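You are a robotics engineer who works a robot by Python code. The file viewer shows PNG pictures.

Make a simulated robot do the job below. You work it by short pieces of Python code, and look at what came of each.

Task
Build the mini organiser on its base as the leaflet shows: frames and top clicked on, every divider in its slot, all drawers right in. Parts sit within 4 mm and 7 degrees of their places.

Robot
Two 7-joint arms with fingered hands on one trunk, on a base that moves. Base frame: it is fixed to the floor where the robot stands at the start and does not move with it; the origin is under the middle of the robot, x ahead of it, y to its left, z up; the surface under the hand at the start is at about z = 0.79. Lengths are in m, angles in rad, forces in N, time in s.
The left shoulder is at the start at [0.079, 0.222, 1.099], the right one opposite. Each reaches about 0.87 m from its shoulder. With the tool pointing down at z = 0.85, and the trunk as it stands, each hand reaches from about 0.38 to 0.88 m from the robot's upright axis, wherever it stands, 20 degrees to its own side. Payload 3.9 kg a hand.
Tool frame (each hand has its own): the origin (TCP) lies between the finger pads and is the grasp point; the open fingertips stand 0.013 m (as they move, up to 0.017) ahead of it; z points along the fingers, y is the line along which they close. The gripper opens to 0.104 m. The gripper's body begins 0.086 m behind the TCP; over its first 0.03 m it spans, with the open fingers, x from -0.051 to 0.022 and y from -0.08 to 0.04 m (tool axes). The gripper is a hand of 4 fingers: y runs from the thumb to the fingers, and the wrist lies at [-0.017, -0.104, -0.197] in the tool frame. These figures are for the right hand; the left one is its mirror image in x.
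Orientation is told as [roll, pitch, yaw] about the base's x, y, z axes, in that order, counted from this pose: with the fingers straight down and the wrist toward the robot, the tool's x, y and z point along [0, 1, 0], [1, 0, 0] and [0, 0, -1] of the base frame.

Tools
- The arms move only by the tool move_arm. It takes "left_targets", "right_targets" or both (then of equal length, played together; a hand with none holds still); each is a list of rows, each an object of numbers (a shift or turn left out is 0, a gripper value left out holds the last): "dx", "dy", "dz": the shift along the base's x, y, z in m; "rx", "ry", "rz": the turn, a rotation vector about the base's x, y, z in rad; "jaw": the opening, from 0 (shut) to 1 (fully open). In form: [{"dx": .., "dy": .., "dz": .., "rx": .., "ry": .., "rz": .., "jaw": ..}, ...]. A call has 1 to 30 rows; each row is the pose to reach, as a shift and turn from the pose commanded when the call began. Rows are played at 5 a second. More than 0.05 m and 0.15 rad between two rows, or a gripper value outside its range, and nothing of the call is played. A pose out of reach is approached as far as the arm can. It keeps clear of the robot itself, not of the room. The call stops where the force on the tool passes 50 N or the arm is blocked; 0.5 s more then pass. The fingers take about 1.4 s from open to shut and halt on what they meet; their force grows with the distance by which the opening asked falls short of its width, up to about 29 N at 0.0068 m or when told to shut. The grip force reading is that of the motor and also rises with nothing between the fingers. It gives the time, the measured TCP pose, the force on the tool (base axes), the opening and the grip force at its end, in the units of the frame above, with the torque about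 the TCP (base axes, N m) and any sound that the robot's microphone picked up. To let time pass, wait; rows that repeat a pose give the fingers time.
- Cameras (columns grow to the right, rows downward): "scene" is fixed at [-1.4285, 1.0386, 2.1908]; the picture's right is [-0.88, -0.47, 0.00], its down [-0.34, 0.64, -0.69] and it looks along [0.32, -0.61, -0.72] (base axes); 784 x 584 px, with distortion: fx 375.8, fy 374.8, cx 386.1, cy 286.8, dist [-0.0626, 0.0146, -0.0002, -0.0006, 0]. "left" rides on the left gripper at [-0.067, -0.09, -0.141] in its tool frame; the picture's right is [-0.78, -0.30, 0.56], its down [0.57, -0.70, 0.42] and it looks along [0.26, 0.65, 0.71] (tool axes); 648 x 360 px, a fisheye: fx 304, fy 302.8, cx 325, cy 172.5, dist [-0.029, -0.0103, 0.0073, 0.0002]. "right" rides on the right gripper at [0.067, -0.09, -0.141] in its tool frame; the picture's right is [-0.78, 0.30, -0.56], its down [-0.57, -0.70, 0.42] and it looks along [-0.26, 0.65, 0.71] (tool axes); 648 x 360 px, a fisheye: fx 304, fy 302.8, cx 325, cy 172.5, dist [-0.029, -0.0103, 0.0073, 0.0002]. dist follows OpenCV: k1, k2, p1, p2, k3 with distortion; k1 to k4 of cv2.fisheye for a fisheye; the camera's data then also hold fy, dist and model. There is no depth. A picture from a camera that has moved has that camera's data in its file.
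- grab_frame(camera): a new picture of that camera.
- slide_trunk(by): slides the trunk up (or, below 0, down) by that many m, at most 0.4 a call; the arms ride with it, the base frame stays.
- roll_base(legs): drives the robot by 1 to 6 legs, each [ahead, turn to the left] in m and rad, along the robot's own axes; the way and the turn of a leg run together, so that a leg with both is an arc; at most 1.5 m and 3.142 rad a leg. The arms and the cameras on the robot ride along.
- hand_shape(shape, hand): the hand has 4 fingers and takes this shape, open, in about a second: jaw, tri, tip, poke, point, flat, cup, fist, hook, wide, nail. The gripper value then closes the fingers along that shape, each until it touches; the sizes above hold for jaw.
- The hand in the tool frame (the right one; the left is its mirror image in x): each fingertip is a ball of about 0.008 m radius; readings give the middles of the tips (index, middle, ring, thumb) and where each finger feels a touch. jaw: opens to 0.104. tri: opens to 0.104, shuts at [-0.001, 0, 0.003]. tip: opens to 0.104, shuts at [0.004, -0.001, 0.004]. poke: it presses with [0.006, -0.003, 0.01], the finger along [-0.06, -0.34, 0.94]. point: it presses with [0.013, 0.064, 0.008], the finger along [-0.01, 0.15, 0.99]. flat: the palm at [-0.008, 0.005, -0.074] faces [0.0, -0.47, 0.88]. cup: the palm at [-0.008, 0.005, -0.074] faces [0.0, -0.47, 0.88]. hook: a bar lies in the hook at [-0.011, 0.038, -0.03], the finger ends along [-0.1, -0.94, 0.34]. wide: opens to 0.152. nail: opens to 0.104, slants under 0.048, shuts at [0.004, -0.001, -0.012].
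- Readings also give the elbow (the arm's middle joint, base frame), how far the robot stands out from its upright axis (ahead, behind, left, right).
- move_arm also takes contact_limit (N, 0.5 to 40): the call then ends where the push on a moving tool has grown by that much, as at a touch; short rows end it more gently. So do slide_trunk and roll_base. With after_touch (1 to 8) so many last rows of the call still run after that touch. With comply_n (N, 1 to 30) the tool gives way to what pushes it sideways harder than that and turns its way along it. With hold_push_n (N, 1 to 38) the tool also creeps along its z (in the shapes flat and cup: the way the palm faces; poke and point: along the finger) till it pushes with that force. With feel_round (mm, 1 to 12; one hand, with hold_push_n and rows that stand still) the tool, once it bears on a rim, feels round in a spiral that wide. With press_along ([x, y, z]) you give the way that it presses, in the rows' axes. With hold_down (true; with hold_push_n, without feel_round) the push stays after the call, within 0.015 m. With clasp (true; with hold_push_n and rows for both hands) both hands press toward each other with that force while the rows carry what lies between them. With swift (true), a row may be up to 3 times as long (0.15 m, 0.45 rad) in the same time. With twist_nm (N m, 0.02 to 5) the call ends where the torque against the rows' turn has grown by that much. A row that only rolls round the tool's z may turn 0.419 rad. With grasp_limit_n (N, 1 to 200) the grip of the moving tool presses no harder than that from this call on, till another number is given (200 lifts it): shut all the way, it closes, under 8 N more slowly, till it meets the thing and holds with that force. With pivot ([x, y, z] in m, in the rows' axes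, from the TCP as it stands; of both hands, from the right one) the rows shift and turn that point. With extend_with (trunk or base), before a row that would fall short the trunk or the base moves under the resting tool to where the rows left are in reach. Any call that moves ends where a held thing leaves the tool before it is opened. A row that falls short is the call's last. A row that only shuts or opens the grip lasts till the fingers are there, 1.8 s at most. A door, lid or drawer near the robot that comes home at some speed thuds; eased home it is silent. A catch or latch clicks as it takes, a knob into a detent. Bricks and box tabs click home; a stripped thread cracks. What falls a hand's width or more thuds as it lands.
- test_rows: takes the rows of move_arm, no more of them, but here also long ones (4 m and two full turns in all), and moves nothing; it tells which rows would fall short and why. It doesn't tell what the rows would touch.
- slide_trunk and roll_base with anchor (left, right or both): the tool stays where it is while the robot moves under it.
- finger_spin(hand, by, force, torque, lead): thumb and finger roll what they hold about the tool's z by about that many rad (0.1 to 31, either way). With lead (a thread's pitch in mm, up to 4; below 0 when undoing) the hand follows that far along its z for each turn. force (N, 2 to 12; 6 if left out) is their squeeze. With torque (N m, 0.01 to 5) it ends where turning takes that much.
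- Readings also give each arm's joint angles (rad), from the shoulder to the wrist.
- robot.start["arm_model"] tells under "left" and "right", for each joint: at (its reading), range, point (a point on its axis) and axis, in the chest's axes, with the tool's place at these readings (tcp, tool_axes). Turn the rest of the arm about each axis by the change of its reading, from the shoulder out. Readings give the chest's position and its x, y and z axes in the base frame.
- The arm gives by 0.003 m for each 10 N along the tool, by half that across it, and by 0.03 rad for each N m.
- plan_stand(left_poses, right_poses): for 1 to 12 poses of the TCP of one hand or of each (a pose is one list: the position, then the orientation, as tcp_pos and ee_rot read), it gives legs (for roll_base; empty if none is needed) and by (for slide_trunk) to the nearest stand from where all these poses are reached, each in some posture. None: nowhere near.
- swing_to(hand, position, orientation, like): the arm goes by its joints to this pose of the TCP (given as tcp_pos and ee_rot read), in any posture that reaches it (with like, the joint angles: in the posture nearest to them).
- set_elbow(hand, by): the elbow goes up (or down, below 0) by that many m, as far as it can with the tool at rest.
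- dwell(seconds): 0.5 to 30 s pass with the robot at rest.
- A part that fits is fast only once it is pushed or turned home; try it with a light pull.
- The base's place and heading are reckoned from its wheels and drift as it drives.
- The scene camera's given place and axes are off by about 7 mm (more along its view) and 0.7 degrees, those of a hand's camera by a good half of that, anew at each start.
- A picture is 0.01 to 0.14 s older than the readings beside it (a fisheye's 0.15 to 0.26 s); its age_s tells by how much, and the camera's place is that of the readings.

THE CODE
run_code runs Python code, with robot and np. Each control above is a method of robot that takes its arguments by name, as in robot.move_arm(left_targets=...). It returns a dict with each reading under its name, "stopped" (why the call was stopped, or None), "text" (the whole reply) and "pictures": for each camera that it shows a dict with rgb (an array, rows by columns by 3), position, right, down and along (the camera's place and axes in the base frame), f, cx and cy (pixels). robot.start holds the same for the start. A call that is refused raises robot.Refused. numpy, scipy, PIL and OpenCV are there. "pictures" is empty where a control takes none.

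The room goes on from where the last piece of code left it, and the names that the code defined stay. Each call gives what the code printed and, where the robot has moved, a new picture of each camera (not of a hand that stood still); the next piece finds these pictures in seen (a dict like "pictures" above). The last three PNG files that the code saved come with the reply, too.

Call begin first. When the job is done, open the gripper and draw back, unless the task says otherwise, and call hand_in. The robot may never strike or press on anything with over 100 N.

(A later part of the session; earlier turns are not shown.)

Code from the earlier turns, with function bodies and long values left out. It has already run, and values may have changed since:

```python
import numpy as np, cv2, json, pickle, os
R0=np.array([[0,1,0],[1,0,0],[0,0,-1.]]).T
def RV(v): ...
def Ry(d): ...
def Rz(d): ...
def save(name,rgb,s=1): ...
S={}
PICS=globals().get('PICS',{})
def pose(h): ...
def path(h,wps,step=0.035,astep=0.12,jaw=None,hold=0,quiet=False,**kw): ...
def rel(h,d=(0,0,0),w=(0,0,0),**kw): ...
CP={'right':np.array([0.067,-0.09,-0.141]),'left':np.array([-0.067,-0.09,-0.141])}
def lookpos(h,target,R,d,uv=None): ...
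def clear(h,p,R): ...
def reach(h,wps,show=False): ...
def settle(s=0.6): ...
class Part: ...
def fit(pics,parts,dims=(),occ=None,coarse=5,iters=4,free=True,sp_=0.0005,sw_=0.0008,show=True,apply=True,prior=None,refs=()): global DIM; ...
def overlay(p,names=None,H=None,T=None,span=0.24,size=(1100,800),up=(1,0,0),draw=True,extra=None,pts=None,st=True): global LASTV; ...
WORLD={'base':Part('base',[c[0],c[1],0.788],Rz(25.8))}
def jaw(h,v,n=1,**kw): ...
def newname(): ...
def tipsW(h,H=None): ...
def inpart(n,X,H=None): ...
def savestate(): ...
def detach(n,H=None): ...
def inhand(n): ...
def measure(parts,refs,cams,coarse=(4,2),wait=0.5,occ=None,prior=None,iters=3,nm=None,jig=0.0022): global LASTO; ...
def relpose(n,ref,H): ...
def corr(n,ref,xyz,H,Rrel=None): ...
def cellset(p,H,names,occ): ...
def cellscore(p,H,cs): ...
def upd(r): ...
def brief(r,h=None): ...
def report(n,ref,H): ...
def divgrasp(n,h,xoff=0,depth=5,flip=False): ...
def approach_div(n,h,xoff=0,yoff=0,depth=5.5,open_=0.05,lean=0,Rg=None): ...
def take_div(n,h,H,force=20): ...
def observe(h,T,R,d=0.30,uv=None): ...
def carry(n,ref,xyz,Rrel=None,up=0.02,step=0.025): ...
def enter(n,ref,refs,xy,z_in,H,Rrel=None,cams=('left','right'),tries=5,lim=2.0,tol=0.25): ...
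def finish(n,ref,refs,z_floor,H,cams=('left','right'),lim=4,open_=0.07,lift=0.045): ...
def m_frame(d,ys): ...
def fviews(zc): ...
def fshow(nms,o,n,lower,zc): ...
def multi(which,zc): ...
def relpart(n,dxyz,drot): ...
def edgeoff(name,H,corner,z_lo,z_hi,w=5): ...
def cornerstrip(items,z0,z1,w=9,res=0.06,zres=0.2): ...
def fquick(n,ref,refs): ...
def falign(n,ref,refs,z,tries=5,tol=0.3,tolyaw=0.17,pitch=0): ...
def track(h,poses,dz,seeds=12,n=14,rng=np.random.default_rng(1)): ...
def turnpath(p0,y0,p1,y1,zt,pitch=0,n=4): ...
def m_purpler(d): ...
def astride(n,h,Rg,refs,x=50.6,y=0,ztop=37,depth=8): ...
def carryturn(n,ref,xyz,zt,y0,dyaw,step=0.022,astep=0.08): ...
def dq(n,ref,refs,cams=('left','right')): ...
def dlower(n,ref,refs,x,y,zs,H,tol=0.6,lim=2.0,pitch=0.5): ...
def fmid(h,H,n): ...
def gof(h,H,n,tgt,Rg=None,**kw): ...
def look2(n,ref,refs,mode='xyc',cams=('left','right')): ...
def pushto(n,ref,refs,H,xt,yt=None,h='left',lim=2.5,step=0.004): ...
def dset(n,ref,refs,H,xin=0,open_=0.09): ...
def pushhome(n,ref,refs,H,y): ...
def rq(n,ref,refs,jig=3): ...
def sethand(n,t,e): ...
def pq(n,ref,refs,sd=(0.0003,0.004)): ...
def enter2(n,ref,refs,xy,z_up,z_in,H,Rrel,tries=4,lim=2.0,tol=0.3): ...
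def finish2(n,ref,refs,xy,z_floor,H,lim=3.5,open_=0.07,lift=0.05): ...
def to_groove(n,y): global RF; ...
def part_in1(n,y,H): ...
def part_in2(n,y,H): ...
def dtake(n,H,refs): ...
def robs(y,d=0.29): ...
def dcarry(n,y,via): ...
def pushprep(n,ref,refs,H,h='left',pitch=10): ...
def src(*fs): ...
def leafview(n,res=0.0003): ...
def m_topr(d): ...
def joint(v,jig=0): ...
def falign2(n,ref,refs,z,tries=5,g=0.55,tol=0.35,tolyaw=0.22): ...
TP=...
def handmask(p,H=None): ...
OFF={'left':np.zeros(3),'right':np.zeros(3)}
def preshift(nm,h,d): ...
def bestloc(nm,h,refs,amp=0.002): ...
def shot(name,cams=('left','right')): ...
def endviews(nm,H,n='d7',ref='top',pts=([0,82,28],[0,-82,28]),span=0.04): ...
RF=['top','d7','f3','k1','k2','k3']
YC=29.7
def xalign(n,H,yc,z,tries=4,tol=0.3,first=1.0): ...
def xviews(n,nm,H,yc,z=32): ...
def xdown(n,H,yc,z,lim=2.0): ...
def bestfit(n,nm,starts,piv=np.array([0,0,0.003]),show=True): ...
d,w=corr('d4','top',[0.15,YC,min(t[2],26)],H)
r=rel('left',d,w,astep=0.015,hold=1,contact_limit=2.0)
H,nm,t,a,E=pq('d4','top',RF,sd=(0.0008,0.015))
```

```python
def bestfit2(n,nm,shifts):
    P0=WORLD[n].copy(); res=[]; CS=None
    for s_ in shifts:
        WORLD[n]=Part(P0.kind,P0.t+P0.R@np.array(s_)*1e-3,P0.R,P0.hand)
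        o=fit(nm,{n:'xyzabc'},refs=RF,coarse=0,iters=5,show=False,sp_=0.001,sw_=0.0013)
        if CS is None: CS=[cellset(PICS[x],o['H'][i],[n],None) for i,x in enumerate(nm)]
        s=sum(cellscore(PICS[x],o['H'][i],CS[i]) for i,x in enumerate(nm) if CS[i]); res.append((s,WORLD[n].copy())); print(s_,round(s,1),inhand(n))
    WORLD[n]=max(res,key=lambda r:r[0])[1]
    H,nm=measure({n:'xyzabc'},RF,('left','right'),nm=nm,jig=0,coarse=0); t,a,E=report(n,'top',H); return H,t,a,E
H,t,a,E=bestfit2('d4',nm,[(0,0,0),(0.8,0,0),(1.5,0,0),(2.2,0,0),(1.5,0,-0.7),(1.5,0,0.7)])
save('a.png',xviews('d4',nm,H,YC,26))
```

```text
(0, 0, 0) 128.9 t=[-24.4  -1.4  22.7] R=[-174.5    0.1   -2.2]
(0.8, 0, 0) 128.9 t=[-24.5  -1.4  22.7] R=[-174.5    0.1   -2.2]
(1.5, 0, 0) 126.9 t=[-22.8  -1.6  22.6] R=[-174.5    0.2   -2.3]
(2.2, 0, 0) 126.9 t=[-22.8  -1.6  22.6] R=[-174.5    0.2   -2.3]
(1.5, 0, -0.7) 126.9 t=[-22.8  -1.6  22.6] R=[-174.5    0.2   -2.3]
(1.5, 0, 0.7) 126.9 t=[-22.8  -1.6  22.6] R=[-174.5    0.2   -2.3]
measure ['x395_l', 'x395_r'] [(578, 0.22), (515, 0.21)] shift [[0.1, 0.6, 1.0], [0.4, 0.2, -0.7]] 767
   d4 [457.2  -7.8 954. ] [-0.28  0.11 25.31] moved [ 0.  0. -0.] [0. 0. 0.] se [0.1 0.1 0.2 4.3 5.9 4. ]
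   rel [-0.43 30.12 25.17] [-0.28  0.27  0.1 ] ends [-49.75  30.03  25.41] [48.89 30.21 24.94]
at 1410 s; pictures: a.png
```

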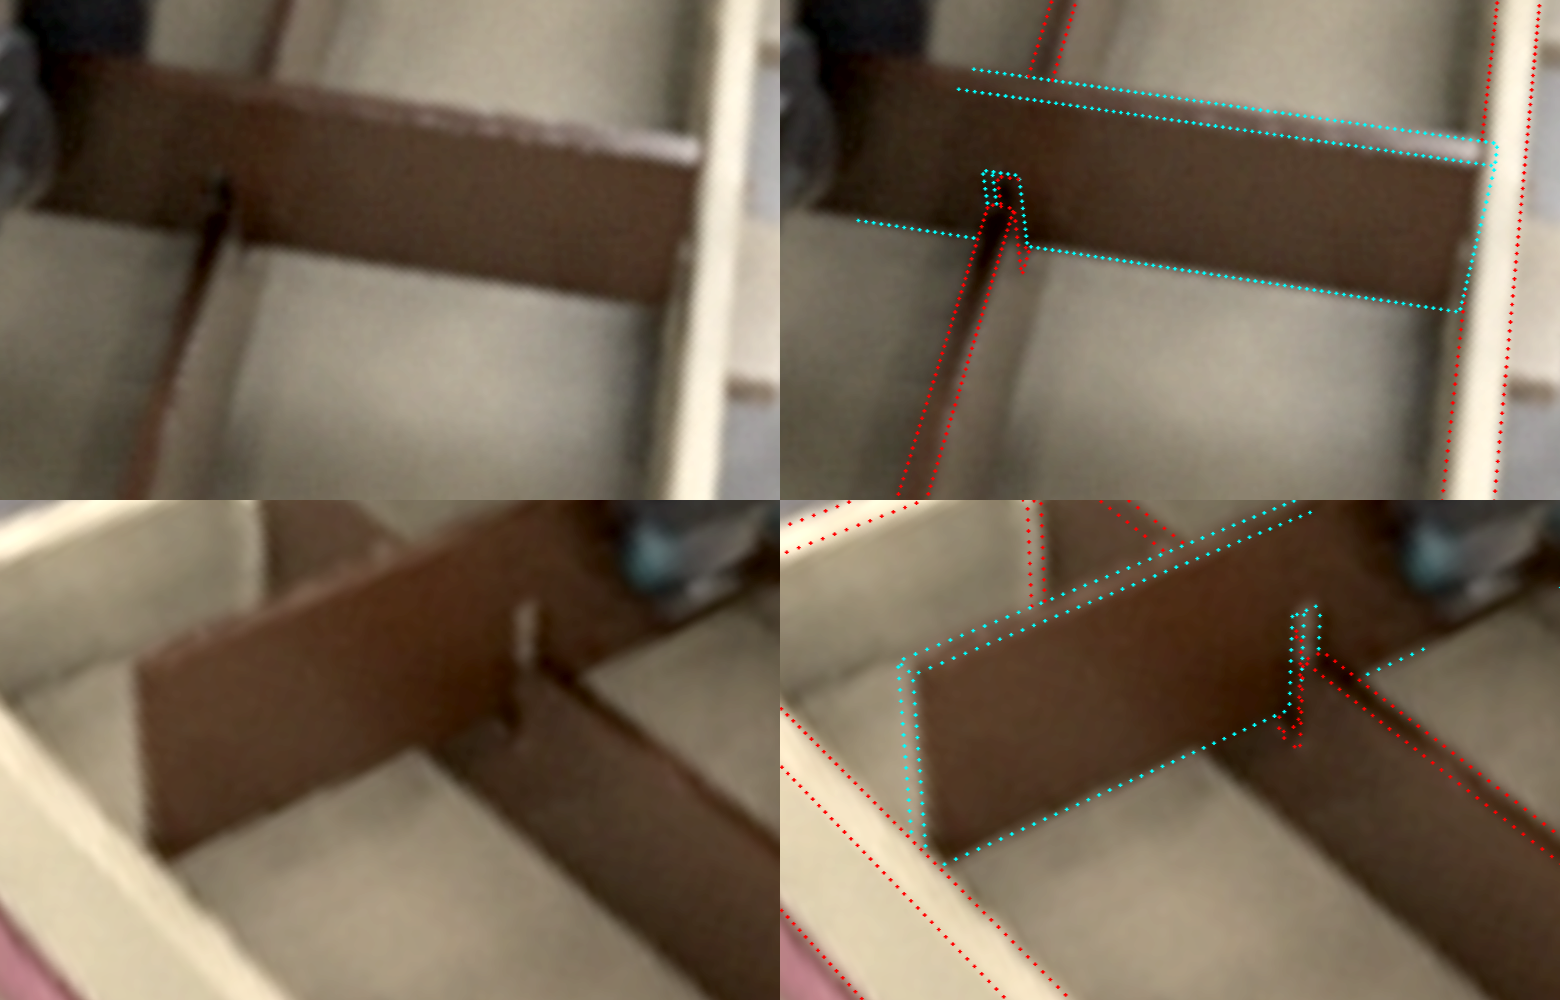

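```python
sethand('d4',[-22.8,-1.6,22.6],[-174.5,0.2,-2.3]); t,a,E=report('d4','top',H)
def pq2(n,sd=(0.0003,0.006)):
    settle(0.5); nm=shot(newname()); H,nm=measure({n:'xyzabc'},RF,('left','right'),nm=nm,jig=0,coarse=0,prior={n:[sd[0]]*3+[sd[1]]*3}); print('   ',inhand(n),'F',S[WORLD[n].hand+'_mean force'],end=''); t,a,E=report(n,'top',H); return H,nm,t,a,E
p,R=pose('left'); d1=TP.R@np.array([0.35-t[0],YC-t[1],-3])*1e-3
r=path('left',[(p+d1,R),(p+d1+[0,0,-0.007],R)],step=0.002,contact_limit=2.0,hold=1)
H,nm,t,a,E=pq2('d4')
save('a.png',xviews('d4',nm,H,YC,26))
```

```text
rel [ 1.22 30.22 25.24] [-0.28  0.14  0.22] ends [-48.1   30.03  25.37] [50.54 30.41 25.12]
t=1411.4 | l p=[481.0, 3.6, 968.9] rpy=[0.1, -6.0, -67.0] F=[-0.4, -0.3, -0.2] gap=0.0 gf=19.9 | touch [[-7, 0, 3], [11, 1, 3], None, [1, -2, 3]]
measure ['x396_l', 'x396_r'] [(607, 0.23), (514, 0.2)] shift [[-0.1, -0.2, -0.8], [0.4, 0.0, -0.7]] 767
   d4 [458.7  -7.2 944.4] [-0.3  -0.26 24.89] moved [ 0.  -0.4 -0.1] [0.1 0.2 0.4] se [0.2 0.1 0.2 3.4 3.9 3.1]
    t=[-22.8  -2.   22.5] R=[-174.4    0.4   -1.9] F [0.16, 0.05, -0.47]   rel [ 1.19 30.   15.51] [-0.3  -0.1  -0.32] ends [-48.13  30.27  15.43] [50.51 29.72 15.6 ]
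at 1412 s; pictures: scene, left, a.png
```

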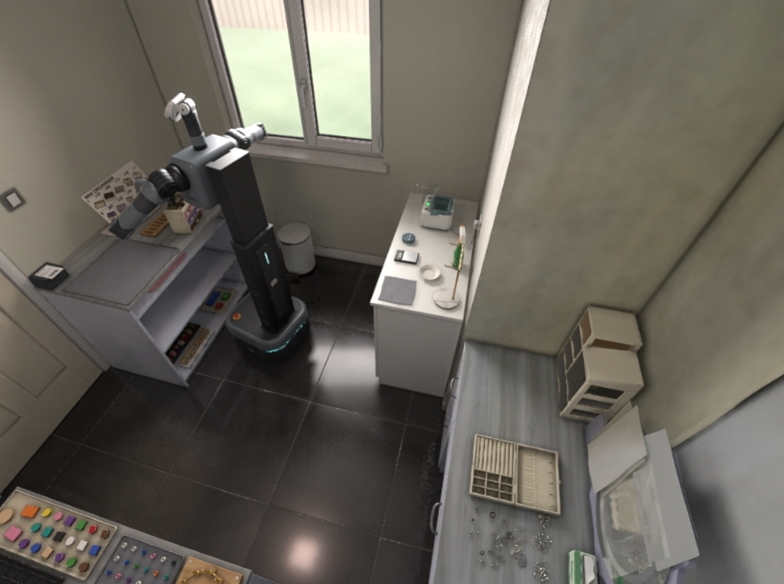

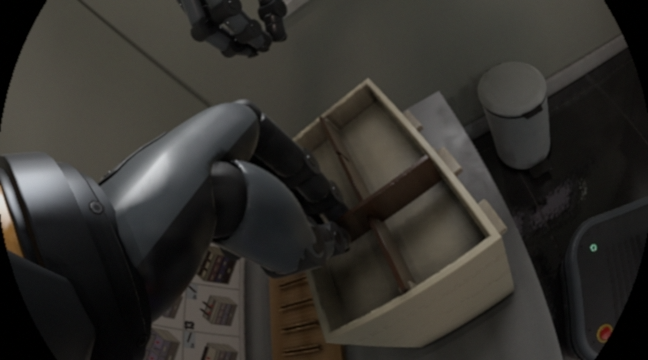

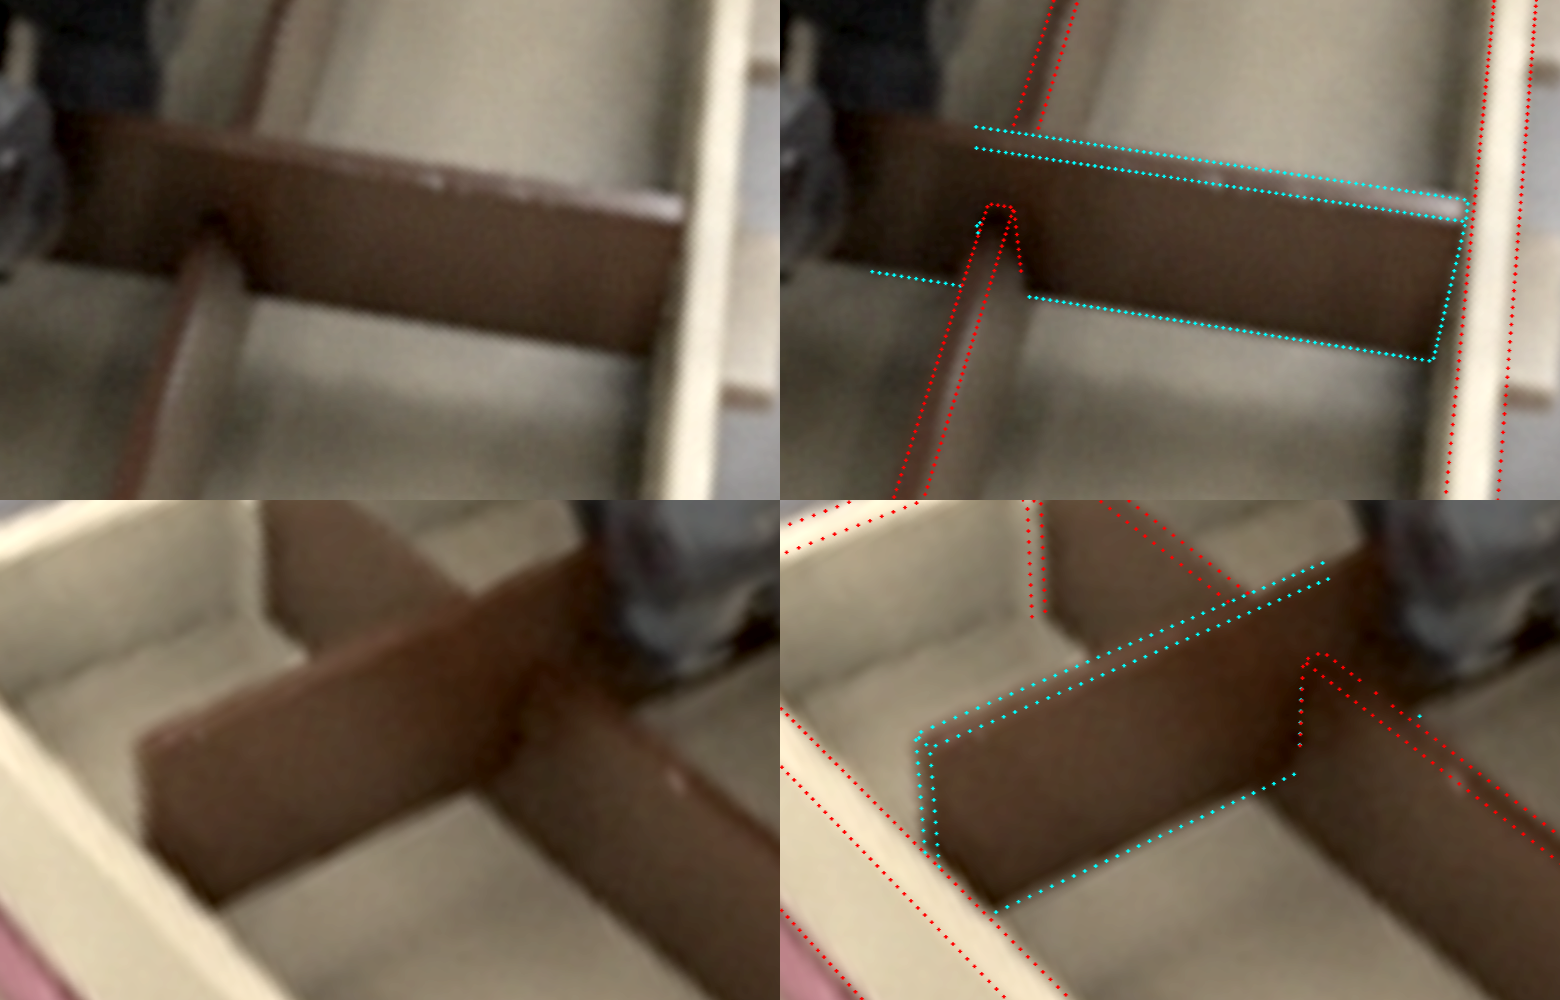

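```python
r=rel('left',TP.R@np.array([-0.3,-0.2,5.0-t[2]])*1e-3,step=0.003,contact_limit=3.0,hold=1)
H,nm,t,a,E=pq2('d4',sd=(0.0004,0.01))
if E[:,2].max()<8.5:
    detach('d4',H); r=jaw('left',0.055,2); brief(r,'left'); r=rel('left',[0,0,0.05],step=0.01,hold=1,contact_limit=3)
    settle(0.6); nm=shot(newname()); H,nm=measure({'d4':'xyzbc'},RF,('left','right'),nm=nm,jig=0,coarse=0); t,a,E=report('d4','top',H)
save('a.png',np.vstack([overlay(n,['d4','d7','top'],H=H,span=0.2,size=(1400,780),T=TP.pt([0,15,28]),up=(0,0,1),draw=False) for n in nm]))
```

```text
t=1413.1 | l p=[479.2, 2.7, 958.1] rpy=[0.2, -6.0, -67.0] F=[0.3, 0.5, 1.5] gap=0.0 gf=20.0 | touch [[-7, 1, 3], [12, 2, 3], None, [1, -2, 3]]
measure ['x397_l', 'x397_r'] [(607, 0.24), (500, 0.21)] shift [[-0.1, 0.7, 0.4], [0.4, 0.1, -0.5]] 762
   d4 [457.7  -8.  935.6] [-0.11  0.01 25.17] moved [-0.   0.1 -0. ] [ 0.1 -0.3 -0.1] se [0.4 0.2 0.2 8.6 5.4 4.5]
    t=[-22.8  -1.8  22.5] R=[-174.3    0.1   -2. ] F [0.59, 0.96, 2.73]   rel [-0.15 29.69  6.72] [-0.11  0.17 -0.04] ends [-49.47  29.72   6.87] [49.17 29.66  6.57]
t=1415.1 | l p=[478.8, 2.8, 957.4] rpy=[0.1, -5.9, -67.0] F=[0.38, 0.19, 1.11] gap=4.6 gf=0.1
t=1417.6 | l p=[479.4, 2.8, 1007.2] rpy=[0.2, -6.0, -67.0] F=[-0.2, -0.6, 0.5] gap=5.1 gf=0.0
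measure ['x398_l', 'x398_r'] [(501, 0.26), (533, 0.2)] shift [[-0.1, 0.9, -1.6], [0.3, -0.0, -0.4]] 791
   d4 [457.4  -8.1 935.6] [-0.23 -0.24 24.95] moved [-0.3 -0.1  0.1] [-0.  -0.3 -0.2] se [0.4 0.2 0.1 0.  4.9 3.2]
   rel [-0.45 29.74  6.78] [-0.23 -0.08 -0.26] ends [-49.77  29.96   6.71] [48.87 29.51  6.84]
at 1418 s; pictures: scene, left, a.png
```

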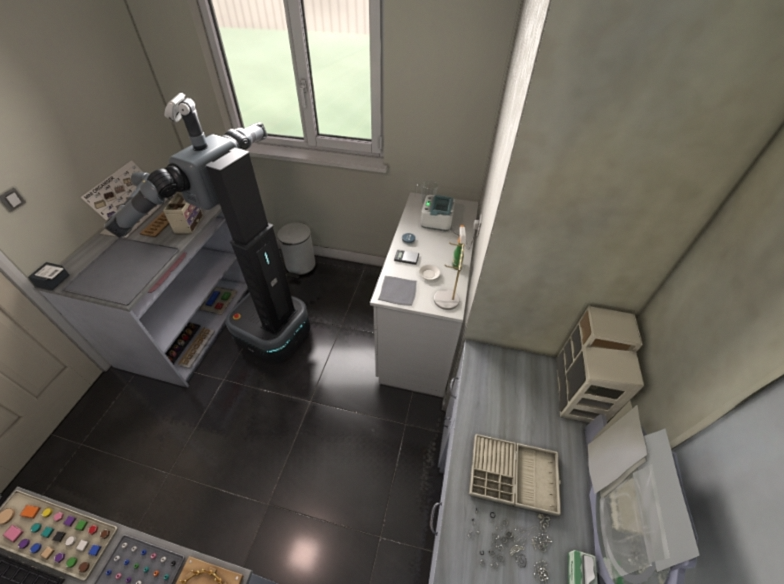

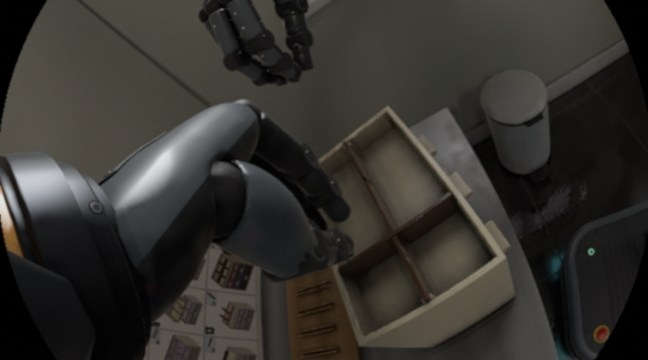

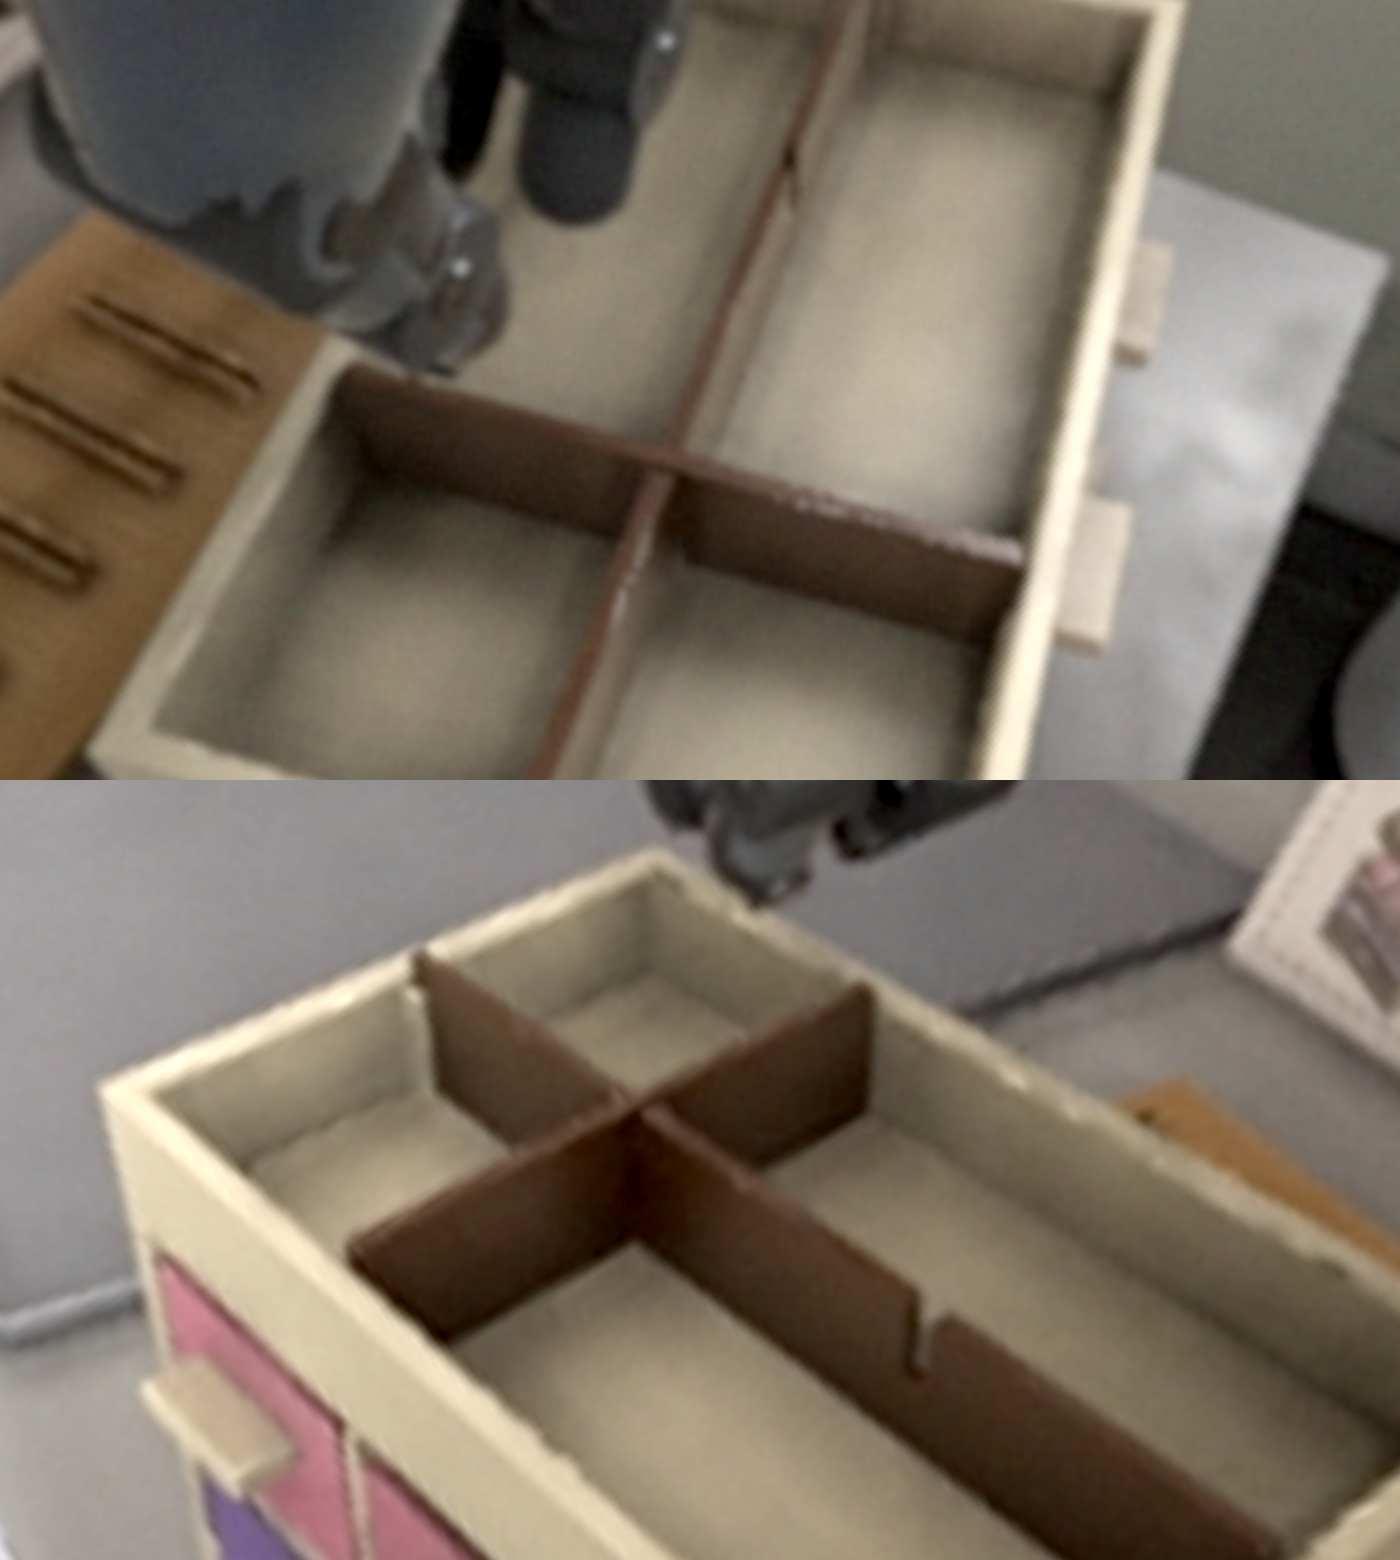

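```python
WORLD['d4']=Part('bs',TP.pt([0,29.7,6.7]),TP.R); savestate()
OFF_STACK={k:v.copy() for k,v in OFF.items()}; print(OFF_STACK); OFF['left']=np.zeros(3); OFF['right']=np.zeros(3)
print(S['right_joint angles'],S['chest position'])
for xo in(24,-26):
    pg,Rg=divgrasp('d10','right',xo); print('xoff',xo,pg,clear('right',pg,Rg))
    pick=[(pg,Rg),(pg+[0,0,0.08],Rg),(pg+[-0.04,-0.02,0.2],Rg)]
    for dz in(0.0,0.05,0.1):
        print(' ',dz,[(r[0],np.round(r[1],1).tolist(),np.round(r[2],1).tolist()) for r in track('right',pick,dz)[:2]])
    Rp=TP.R@Rz(90)@R0
    plc=[(pg+[-0.04,-0.02,0.2],Rg),(TP.pt([xo,-29.7,100]),Rp),(TP.pt([xo,-29.7,29]),Rp)]
    for dz in(0.12,0.2):
        print('  place',dz,[(r[0],np.round(r[1],1).tolist(),np.round(r[2],1).tolist()) for r in track('right',plc,dz)[:2]])
```

```text
{'left': array([-0.0015, -0.0019, -0.0009]), 'right': array([-0.002 , -0.0005, -0.0005])}
[0.489, 1.279, -0.822, 1.77, -0.878, 0.674, 1.859] [-0.0011, -0.0001, 1.3172]
xoff 24 [ 0.7084 -0.1313  0.8235] (np.float64(0.04175077200820754), np.float64(0.8115381216073337))
  0.0 []
  0.05 []
  0.1 []
  place 0.12 [(np.float64(0.483), [1.5, 0.7, -1.8, 0.5, -0.4, 1.5, 1.3], [1.5, 1.0, -1.7, 1.5, -0.7, 1.1, 1.5]), (np.float64(0.447), [1.4, 0.7, -1.0, 0.9, 2.0, -1.6, -1.4], [1.2, 1.0, -1.1, 1.8, 2.0, -1.2, -1.1])]
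  place 0.2 [(np.float64(0.57), [1.3, 0.6, -1.2, 0.8, 2.1, -1.4, -1.5], [1.1, 0.9, -1.3, 1.7, 2.0, -1.1, -1.2]), (np.float64(0.446), [1.2, 0.6, -0.8, 0.8, 1.8, -1.6, -1.4], [1.0, 0.8, -1.1, 1.7, 1.8, -1.2, -1.1])]
xoff -26 [ 0.6598 -0.1432  0.8235] (np.float64(0.08591233486400576), np.float64(0.8115381216073337))
  0.0 [(np.float64(0.413), [1.3, 0.6, -1.2, 0.5, -1.0, 1.5, 1.3], [1.6, 1.0, -1.4, 0.9, -0.7, 1.6, 1.6]), (np.float64(0.393), [1.2, 0.6, -0.9, 0.9, 1.8, -1.5, -1.4], [1.5, 1.0, -1.0, 1.2, 2.2, -1.6, -1.1])]
  0.05 [(np.float64(0.478), [1.2, 0.6, -1.1, 0.8, 2.0, -1.4, -1.5], [1.4, 1.0, -1.1, 1.2, 2.2, -1.5, -1.2]), (np.float64(0.433), [1.1, 0.5, -0.8, 0.8, 1.7, -1.5, -1.5], [1.4, 0.9, -0.9, 1.3, 2.1, -1.6, -1.2])]
  0.1 [(np.float64(0.454), [1.1, 0.4, -0.6, 0.5, 1.5, -1.5, -1.6], [1.2, 0.9, -0.9, 1.3, 2.0, -1.6, -1.2]), (np.float64(0.441), [1.2, 0.4, -1.0, 0.5, 1.9, -1.4, -1.7], [1.3, 1.0, -1.1, 1.3, 2.1, -1.5, -1.2])]
  place 0.12 [(np.float64(0.506), [1.2, 0.9, -1.0, 1.3, 2.1, -1.5, -1.2], [1.1, 1.1, -1.1, 2.0, 2.0, -1.2, -1.0]), (np.float64(0.322), [1.1, 0.7, -0.7, 0.9, -1.4, 1.7, 1.6], [1.0, 1.0, -1.1, 1.6, -1.2, 1.3, 1.8])]
  place 0.2 [(np.float64(0.718), [1.4, 0.9, -1.8, 0.9, -0.4, 1.2, 1.3], [1.3, 1.0, -1.7, 1.6, -0.8, 0.9, 1.5]), (np.float64(0.536), [1.3, 0.9, -1.3, 1.2, 2.2, -1.3, -1.4], [1.1, 1.0, -1.3, 1.9, 2.0, -1.0, -1.1])]
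at 1418 s; pictures: none, as the robot has not moved
```

```python
p0,Rn=pose('left'); wps=[(p0+[0,0,0.03],Rn),([0.55,0.14,1.05],Rz(-80)@R0)]; assert reach('left',wps); path('left',wps,hold=1,quiet=True)
pg,Rg=divgrasp('d10','right',-26)
wr=[(np.array([0.60,-0.19,1.04]),Rg)]; assert reach('right',wr); path('right',wr,hold=1); print(S['right_joint angles'])
r=upd(robot.slide_trunk(by=float(1.096+0.04-S['chest position'][2]),anchor='both')); brief(r); print(S['chest position'],S['left_joint angles'],S['right_joint angles'],S['right_elbow'])
print(S['right_shape'],reach('right',[(pg+[0,0,0.2],Rg),(pg+[0,0,0.035],Rg),(pg-[0,0,0.005],Rg)],True))
```

```text
t=1421.9 | r p=[600.4, -189.5, 1041.1] rpy=[-0.1, -0.2, 103.9] F=[-0.7, -1.2, 0.0] gap=7.3 gf=0.0
[1.061, 0.906, -1.091, 0.97, -1.058, 1.428, 1.466]
t=1425.0 | l p=[550.7, 141.9, 1050.8] rpy=[0.0, -0.1, -79.8] F=[0.4, 0.4, 0.3] gap=5.1 gf=0.0 | r p=[600.2, -190.4, 1039.5] rpy=[-0.1, -0.2, 103.7] F=[0.9, 1.1, 0.1] gap=7.3 gf=0.0
[0.0002, 0.0007, 1.1349] [1.021, 1.114, -0.546, 1.852, 1.861, -1.428, -0.464] [1.318, 1.002, -1.03, 1.0, -0.995, 1.663, 1.663] [0.3234, -0.3939, 1.1575]
every row is in reach
right 
tri True
at 1425 s; pictures: scene, right, left
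```

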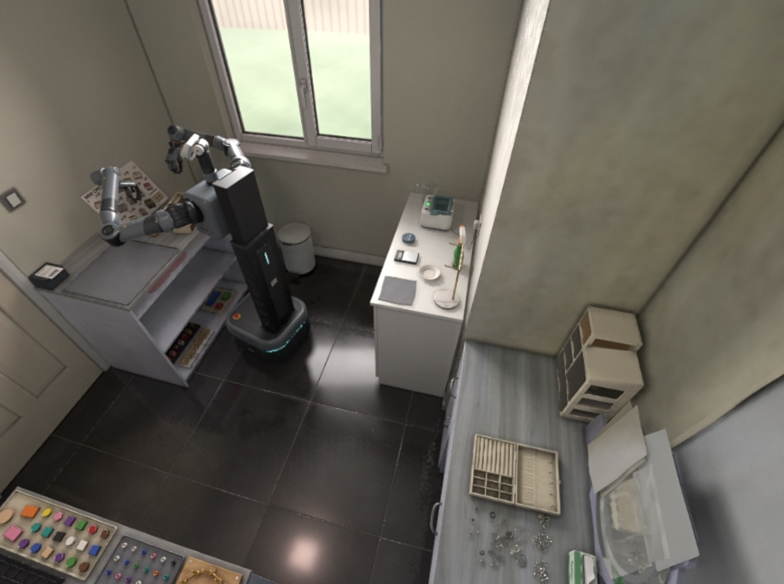

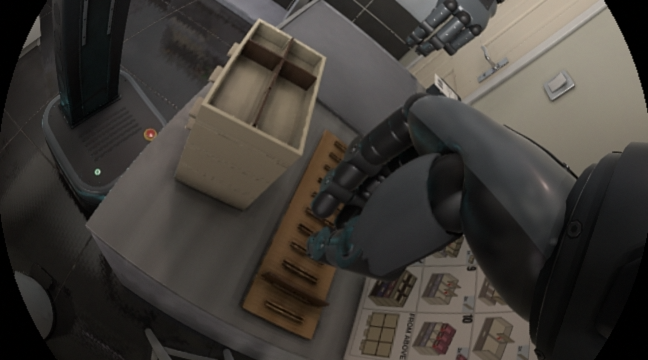

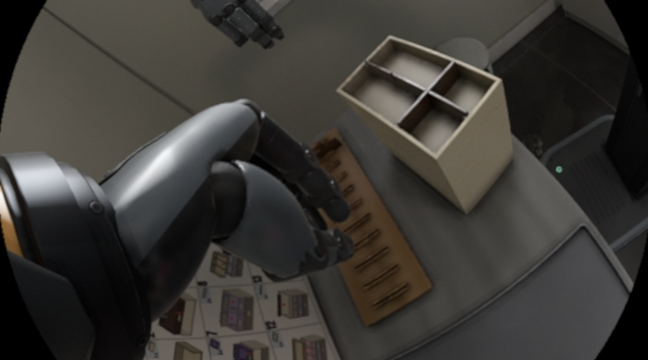

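```python
H,nm,refs=approach_div('d10','right',-26,0,depth=6,open_=0.055)
print(refs,np.round(inpart('d10',tipsW('right',H)),1),S['right_joint angles'])
save('a.png',overlay(nm,['d10','rack'],H=H,span=0.2,size=(1000,700)))
```

```text
locate x399_r 270 rms 0.19 shift [-0.2 -0.1 -1. ] [0.13 0.08 0.01] 257 259
locate x400_r 263 rms 0.19 shift [-2.   1.   0.7] [ 0.04 -0.    0.11] 252 249
  mid [-26.8753  -0.5439  37.9848] gap 0.006
t=1432.4 | r p=[659.3, -141.8, 822.7] rpy=[-0.2, 0.1, 103.7] F=[-0.1, -0.1, 0.4] gap=6.0 gf=0.0
locate x401_r 249 rms 0.18 shift [-0.5 -1.2  1.1] [-0.01 -0.04  0.01] 249 243
  mid [-26.4037  -0.2562  20.3759]
['d10', 'rack'] [[-35.3   9.7  19.5]
 [-16.4  11.3  19.9]
 [  2.6  -6.9  77.5]
 [-27.  -11.   21. ]] [1.21, 0.511, -1.171, 0.361, -1.047, 1.48, 1.271]
at 1433 s; pictures: scene, right, a.png
```

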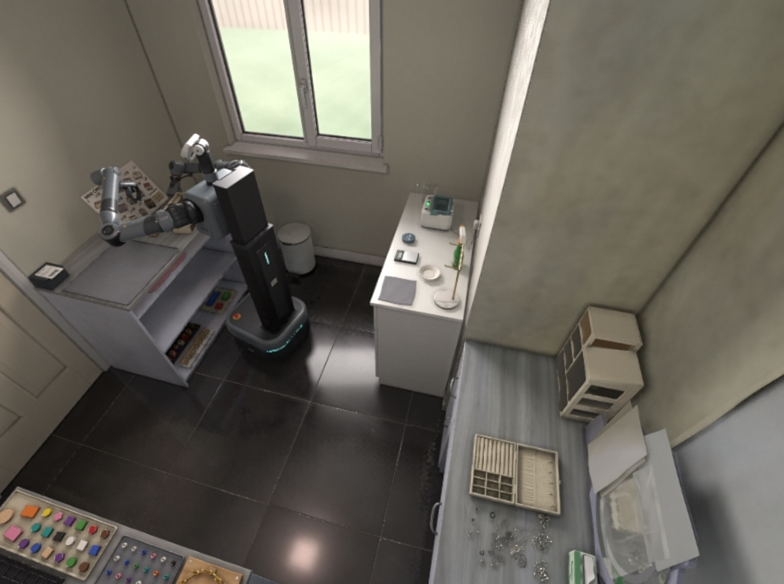

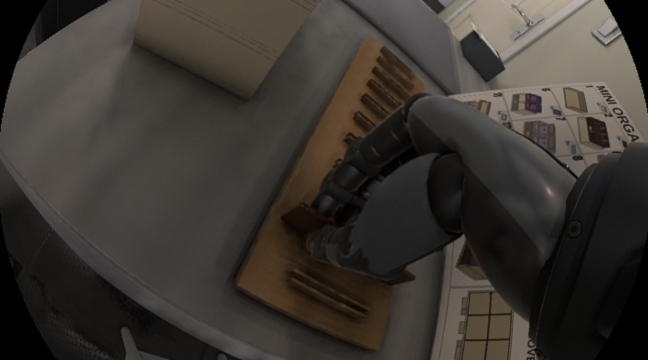

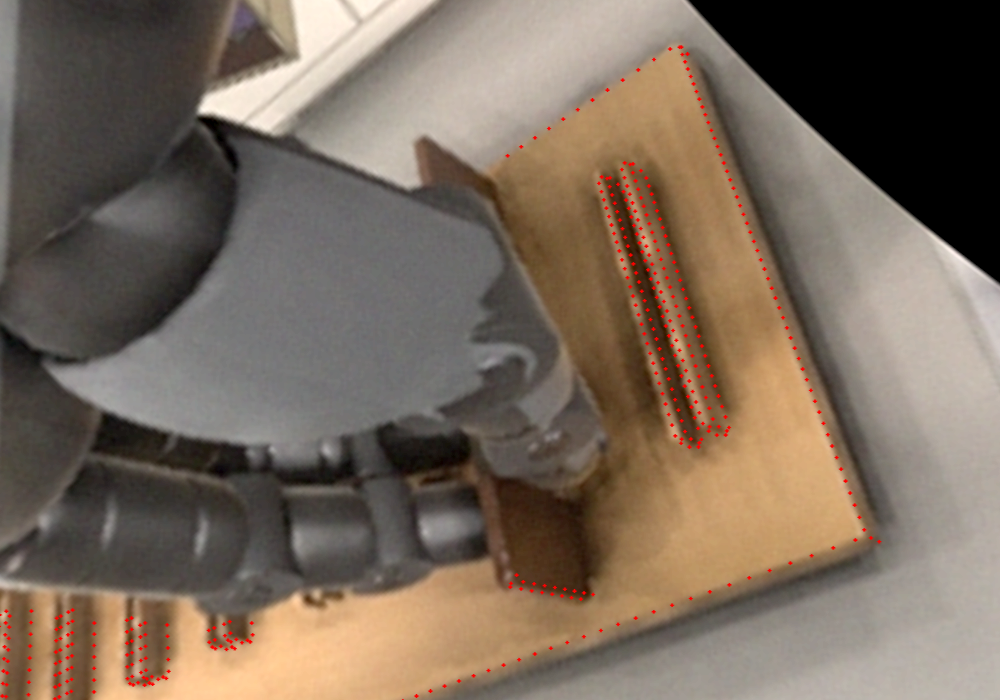

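```python
ok=take_div('d10','right',H); print(ok,inhand('d10'))
if ok:
    p0,Rn=pose('right'); wps=[(np.array([p0[0]-0.015,p0[1]-0.01,0.99]),Rn),(np.array([0.58,-0.16,1.035]),Rn)]; assert reach('right',wps); path('right',wps,step=0.025,hold=1)
    r=upd(robot.slide_trunk(by=float(1.096+0.19-S['chest position'][2]),anchor='both')); brief(r); print(S['chest position'],S['left_joint angles'],S['right_joint angles'])
    carry('d10','top',[0,-29.7,47],None,up=0.03,step=0.02); print(S['right_joint angles'])
    T_=TP.pt([10,-25,35])
    for yaw,pit in[(-100,-15),(-115,-15),(-130,-15),(-85,-20)]:
        R_=Rz(yaw)@Ry(pit)@R0; po=lookpos('left',T_,R_,0.29,(435,165)); print(yaw,po,inpart('top',po),inpart('top',po+R_@CP['left']),reach('left',[(po,R_)]),clear('left',po,R_))
```

```text
t=1434.4 | r p=[659.3, -141.8, 822.6] rpy=[-0.2, 0.1, 103.7] F=[0.04, -0.03, 0.31] gap=0.0 gf=9.7 | touch [[7, 3, 4], [-11, 2, 4], None, [0, -1, 2]]
t=1435.6 | r p=[660.8, -143.2, 837.3] rpy=[-0.3, 0.1, 103.7] F=[-0.9, 0.0, 0.6] gap=0.0 gf=10.5 | touch [[8, 2, 5], [-11, 2, 3], None, [0, 0, 3]]
t=1437.6 | r p=[661.0, -142.3, 882.1] rpy=[-0.2, 0.1, 103.7] F=[-0.02, -0.38, -0.21] gap=0.0 gf=19.6 | touch [[8, 2, 4], [-11, 2, 3], None, [0, 0, 2]]
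True t=[-27.   -0.4  23.8] R=[-179.9   -0.2 -180. ]
t=1440.1 | r p=[579.7, -160.0, 1034.9] rpy=[0.0, 0.2, 103.7] F=[0.1, -0.2, 0.0] gap=0.0 gf=19.5 | touch [[8, 2, 4], [-11, 2, 3], None, [0, -1, 2]]
t=1443.0 | l p=[551.5, 141.4, 1049.2] rpy=[0.0, -0.1, -79.9] F=[-0.5, 0.0, 0.3] gap=5.1 gf=0.0 | r p=[580.1, -160.0, 1034.4] rpy=[0.0, 0.2, 103.7] F=[0.0, 0.3, -0.1] gap=0.0 gf=20.2 | touch [[8, 2, 3], [-11, 2, 3], None, [0, -1, 2]]
[0.0003, 0.0007, 1.2851] [0.785, 1.07, -0.681, 1.885, 1.679, -1.199, -0.595] [1.07, 0.958, -1.077, 1.147, -1.068, 1.389, 1.604]
t=1445.6 | r p=[456.8, -72.7, 998.3] rpy=[-0.5, -0.1, 115.1] F=[0.0, 0.0, -0.4] gap=0.0 gf=19.7 | touch [[8, 3, 3], [-11, 1, 3], None, [0, -2, 3]]
[0.956, 1.004, -1.112, 1.623, -1.171, 1.223, 1.747]
-100 [0.5834 0.0177 1.0519] [124.8732  -0.5318 122.6593] [141.12   138.8739 235.1322] True (np.float64(0.19734811305788338), np.float64(1.022411366912257))
-115 [ 0.5985 -0.0088  1.0519] [127.3001 -31.0316 122.6528] [179.0846  99.5027 235.0237] True (np.float64(0.16586474116426753), np.float64(1.022411366912257))
left hand would fall short: row 1 (row 1: the arm is stretched; short by 0.006 m and 0.035 rad; the last pose is in reach with the trunk moved by -0.05 m; with extend_with the robot looks for a place from which the rows are in reach)
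left 
-130 [ 0.6063 -0.0384  1.0519] [121.7505 -61.1202 122.6691] [205.5657  51.647  234.9483] False (np.float64(0.14718917396243952), np.float64(1.022411366912257))
-85 [0.5612 0.0468 1.044 ] [117.1483  35.1899 114.8444] [ 99.9656 182.7304 216.2575] True (np.float64(0.2150245381994305), np.float64(1.0091487065198603))
at 1446 s; pictures: scene, right
```

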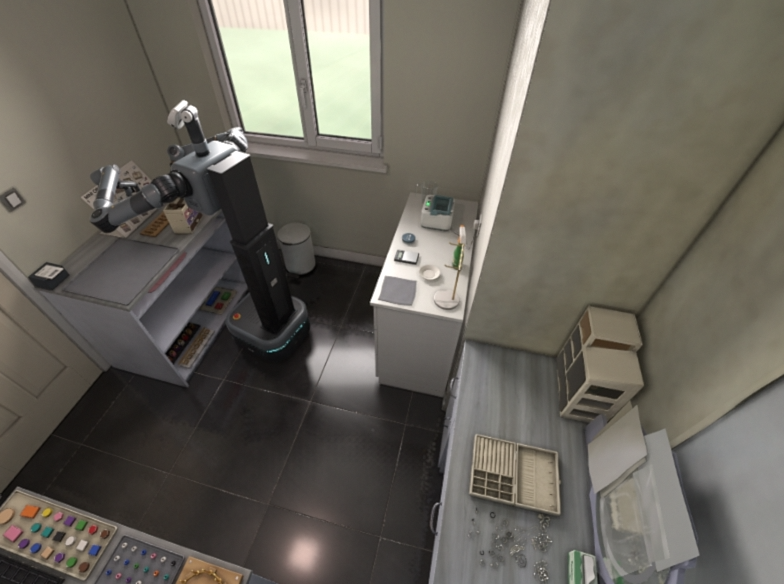

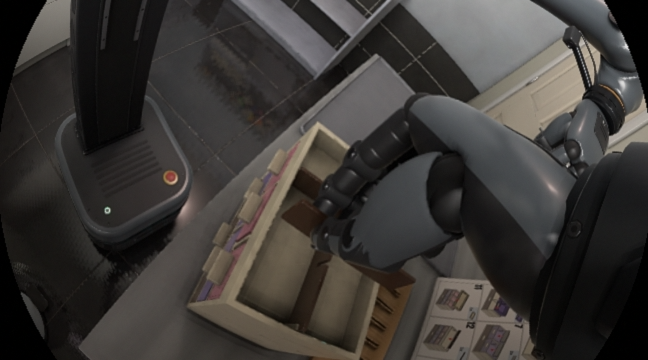

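```python
R_=Rz(-98)@Ry(-15)@R0; po=lookpos('left',T_,R_,0.255,(435,165)); print(inpart('top',po)); assert inpart('top',po)[0]>95
observe('left',T_,R_,0.255)
POLY_R=np.array([(648,140),(590,148),(578,176),(490,118),(430,91),(408,96),(352,142),(326,176),(309,208),(305,248),(326,258),(352,272),(372,272),(398,271),(425,258),(462,240),(500,290),(525,330),(530,360),(648,360)])
handmask1=handmask if 'handmask1' not in globals() else handmask1
def handmask(p,H=None):
    m=handmask1(p,H)
    if p['cam']=='right' and 'S' in p and p['S']['right_shape']=='tri' and p['S']['right_finger_gap']<0.004:
        a=np.zeros((360,648),np.uint8); cv2.fillPoly(a,[POLY_R.astype(np.int32)],1)
        m=m.copy(); m[240:340,310:450]=a[240:340,310:450]>0; m|=a>0
    return m
RF=['top','d7','d4','f3','k1','k2','k3']
settle(0.8); nm=shot(newname())
bestloc(nm,'left',RF); bestloc(nm,'right',RF)
H,t,a,E=bestfit('d10',nm,[(0,0,0),(3,0,0),(6,0,0),(-3,0,0),(-6,0,0),(3,0,3),(3,0,-3),(-3,0,3),(-3,0,-3),(3,2,0),(3,-2,0)]); print(inhand('d10'))
save('a.png',np.vstack([overlay(n,['d10','d7','top'],H=H,span=0.17,size=(1400,780),T=TP.pt([0,-29,48]),up=(0,0,1)) for n in nm]))
```

```text
[108.8245 -16.8622  98.506 ]
left [(297, [-2.7, -1.9, -1.1]), (297, [-2.7, -1.9, -1.0]), (296, [-2.7, -1.9, -1.0]), (296, [-2.7, -1.9, -1.1]), (229, [3.5, 3.0, 6.3])]
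right [(241, [-2.2, -0.8, -1.3]), (241, [-2.3, -0.8, -1.3]), (241, [-2.3, -0.8, -1.3]), (171, [1.8, 0.8, -0.1]), (171, [1.8, 0.8, -0.1])]
(0, 0, 0) 69 t=[-26.8   0.1  23.9] R=[ 179.9    0.3 -178. ]
(3, 0, 0) 75 t=[-27.   -1.   23.5] R=[ 176.     0.2 -176.9]
(6, 0, 0) 75 t=[-27.   -1.   23.5] R=[ 176.     0.2 -176.9]
(-3, 0, 0) 68 t=[-26.8   0.3  24. ] R=[-179.4    0.5 -178.1]
(-6, 0, 0) 68 t=[-26.8   0.5  24.1] R=[-178.8    0.6 -178.2]
(3, 0, 3) 86 t=[-26.   -2.1  21.5] R=[ 176.8   -0.2 -177.4]
(3, 0, -3) 66 t=[-27.1   0.5  23. ] R=[ 178.5    1.1 -178.9]
(-3, 0, 3) 86 t=[-26.1  -2.1  21.5] R=[ 176.8   -0.3 -177.3]
(-3, 0, -3) 66 t=[-27.2   0.8  23.1] R=[ 179.7    1.3 -179.1]
(3, 2, 0) 76 t=[-25.2  -2.   21.6] R=[ 175.9   -2.3 -178.5]
(3, -2, 0) 78 t=[-27.5  -2.3  21.6] R=[ 169.6   -0.4 -177.2]
measure ['x402_l', 'x402_r'] [(604, 0.19), (483, 0.2)] shift [[0.0, 0.1, 0.1], [-0.0, -0.0, 0.0]] 692
   d10 [480.1 -64.3 976.4] [-2.99 -0.24 22.5 ] moved [ 0. -0. -0.] [ 0.  0. -0.] se [0.2 0.1 0.1 6.7 4.1 2.7]
   rel [ -3.67 -30.8   47.53] [-3.   -0.07 -2.71] ends [-52.94 -28.47  47.47] [ 45.59 -33.13  47.59]
t=[-26.1  -2.1  21.4] R=[ 176.8   -0.3 -177.3]
at 1448 s; pictures: scene, left, a.png
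```

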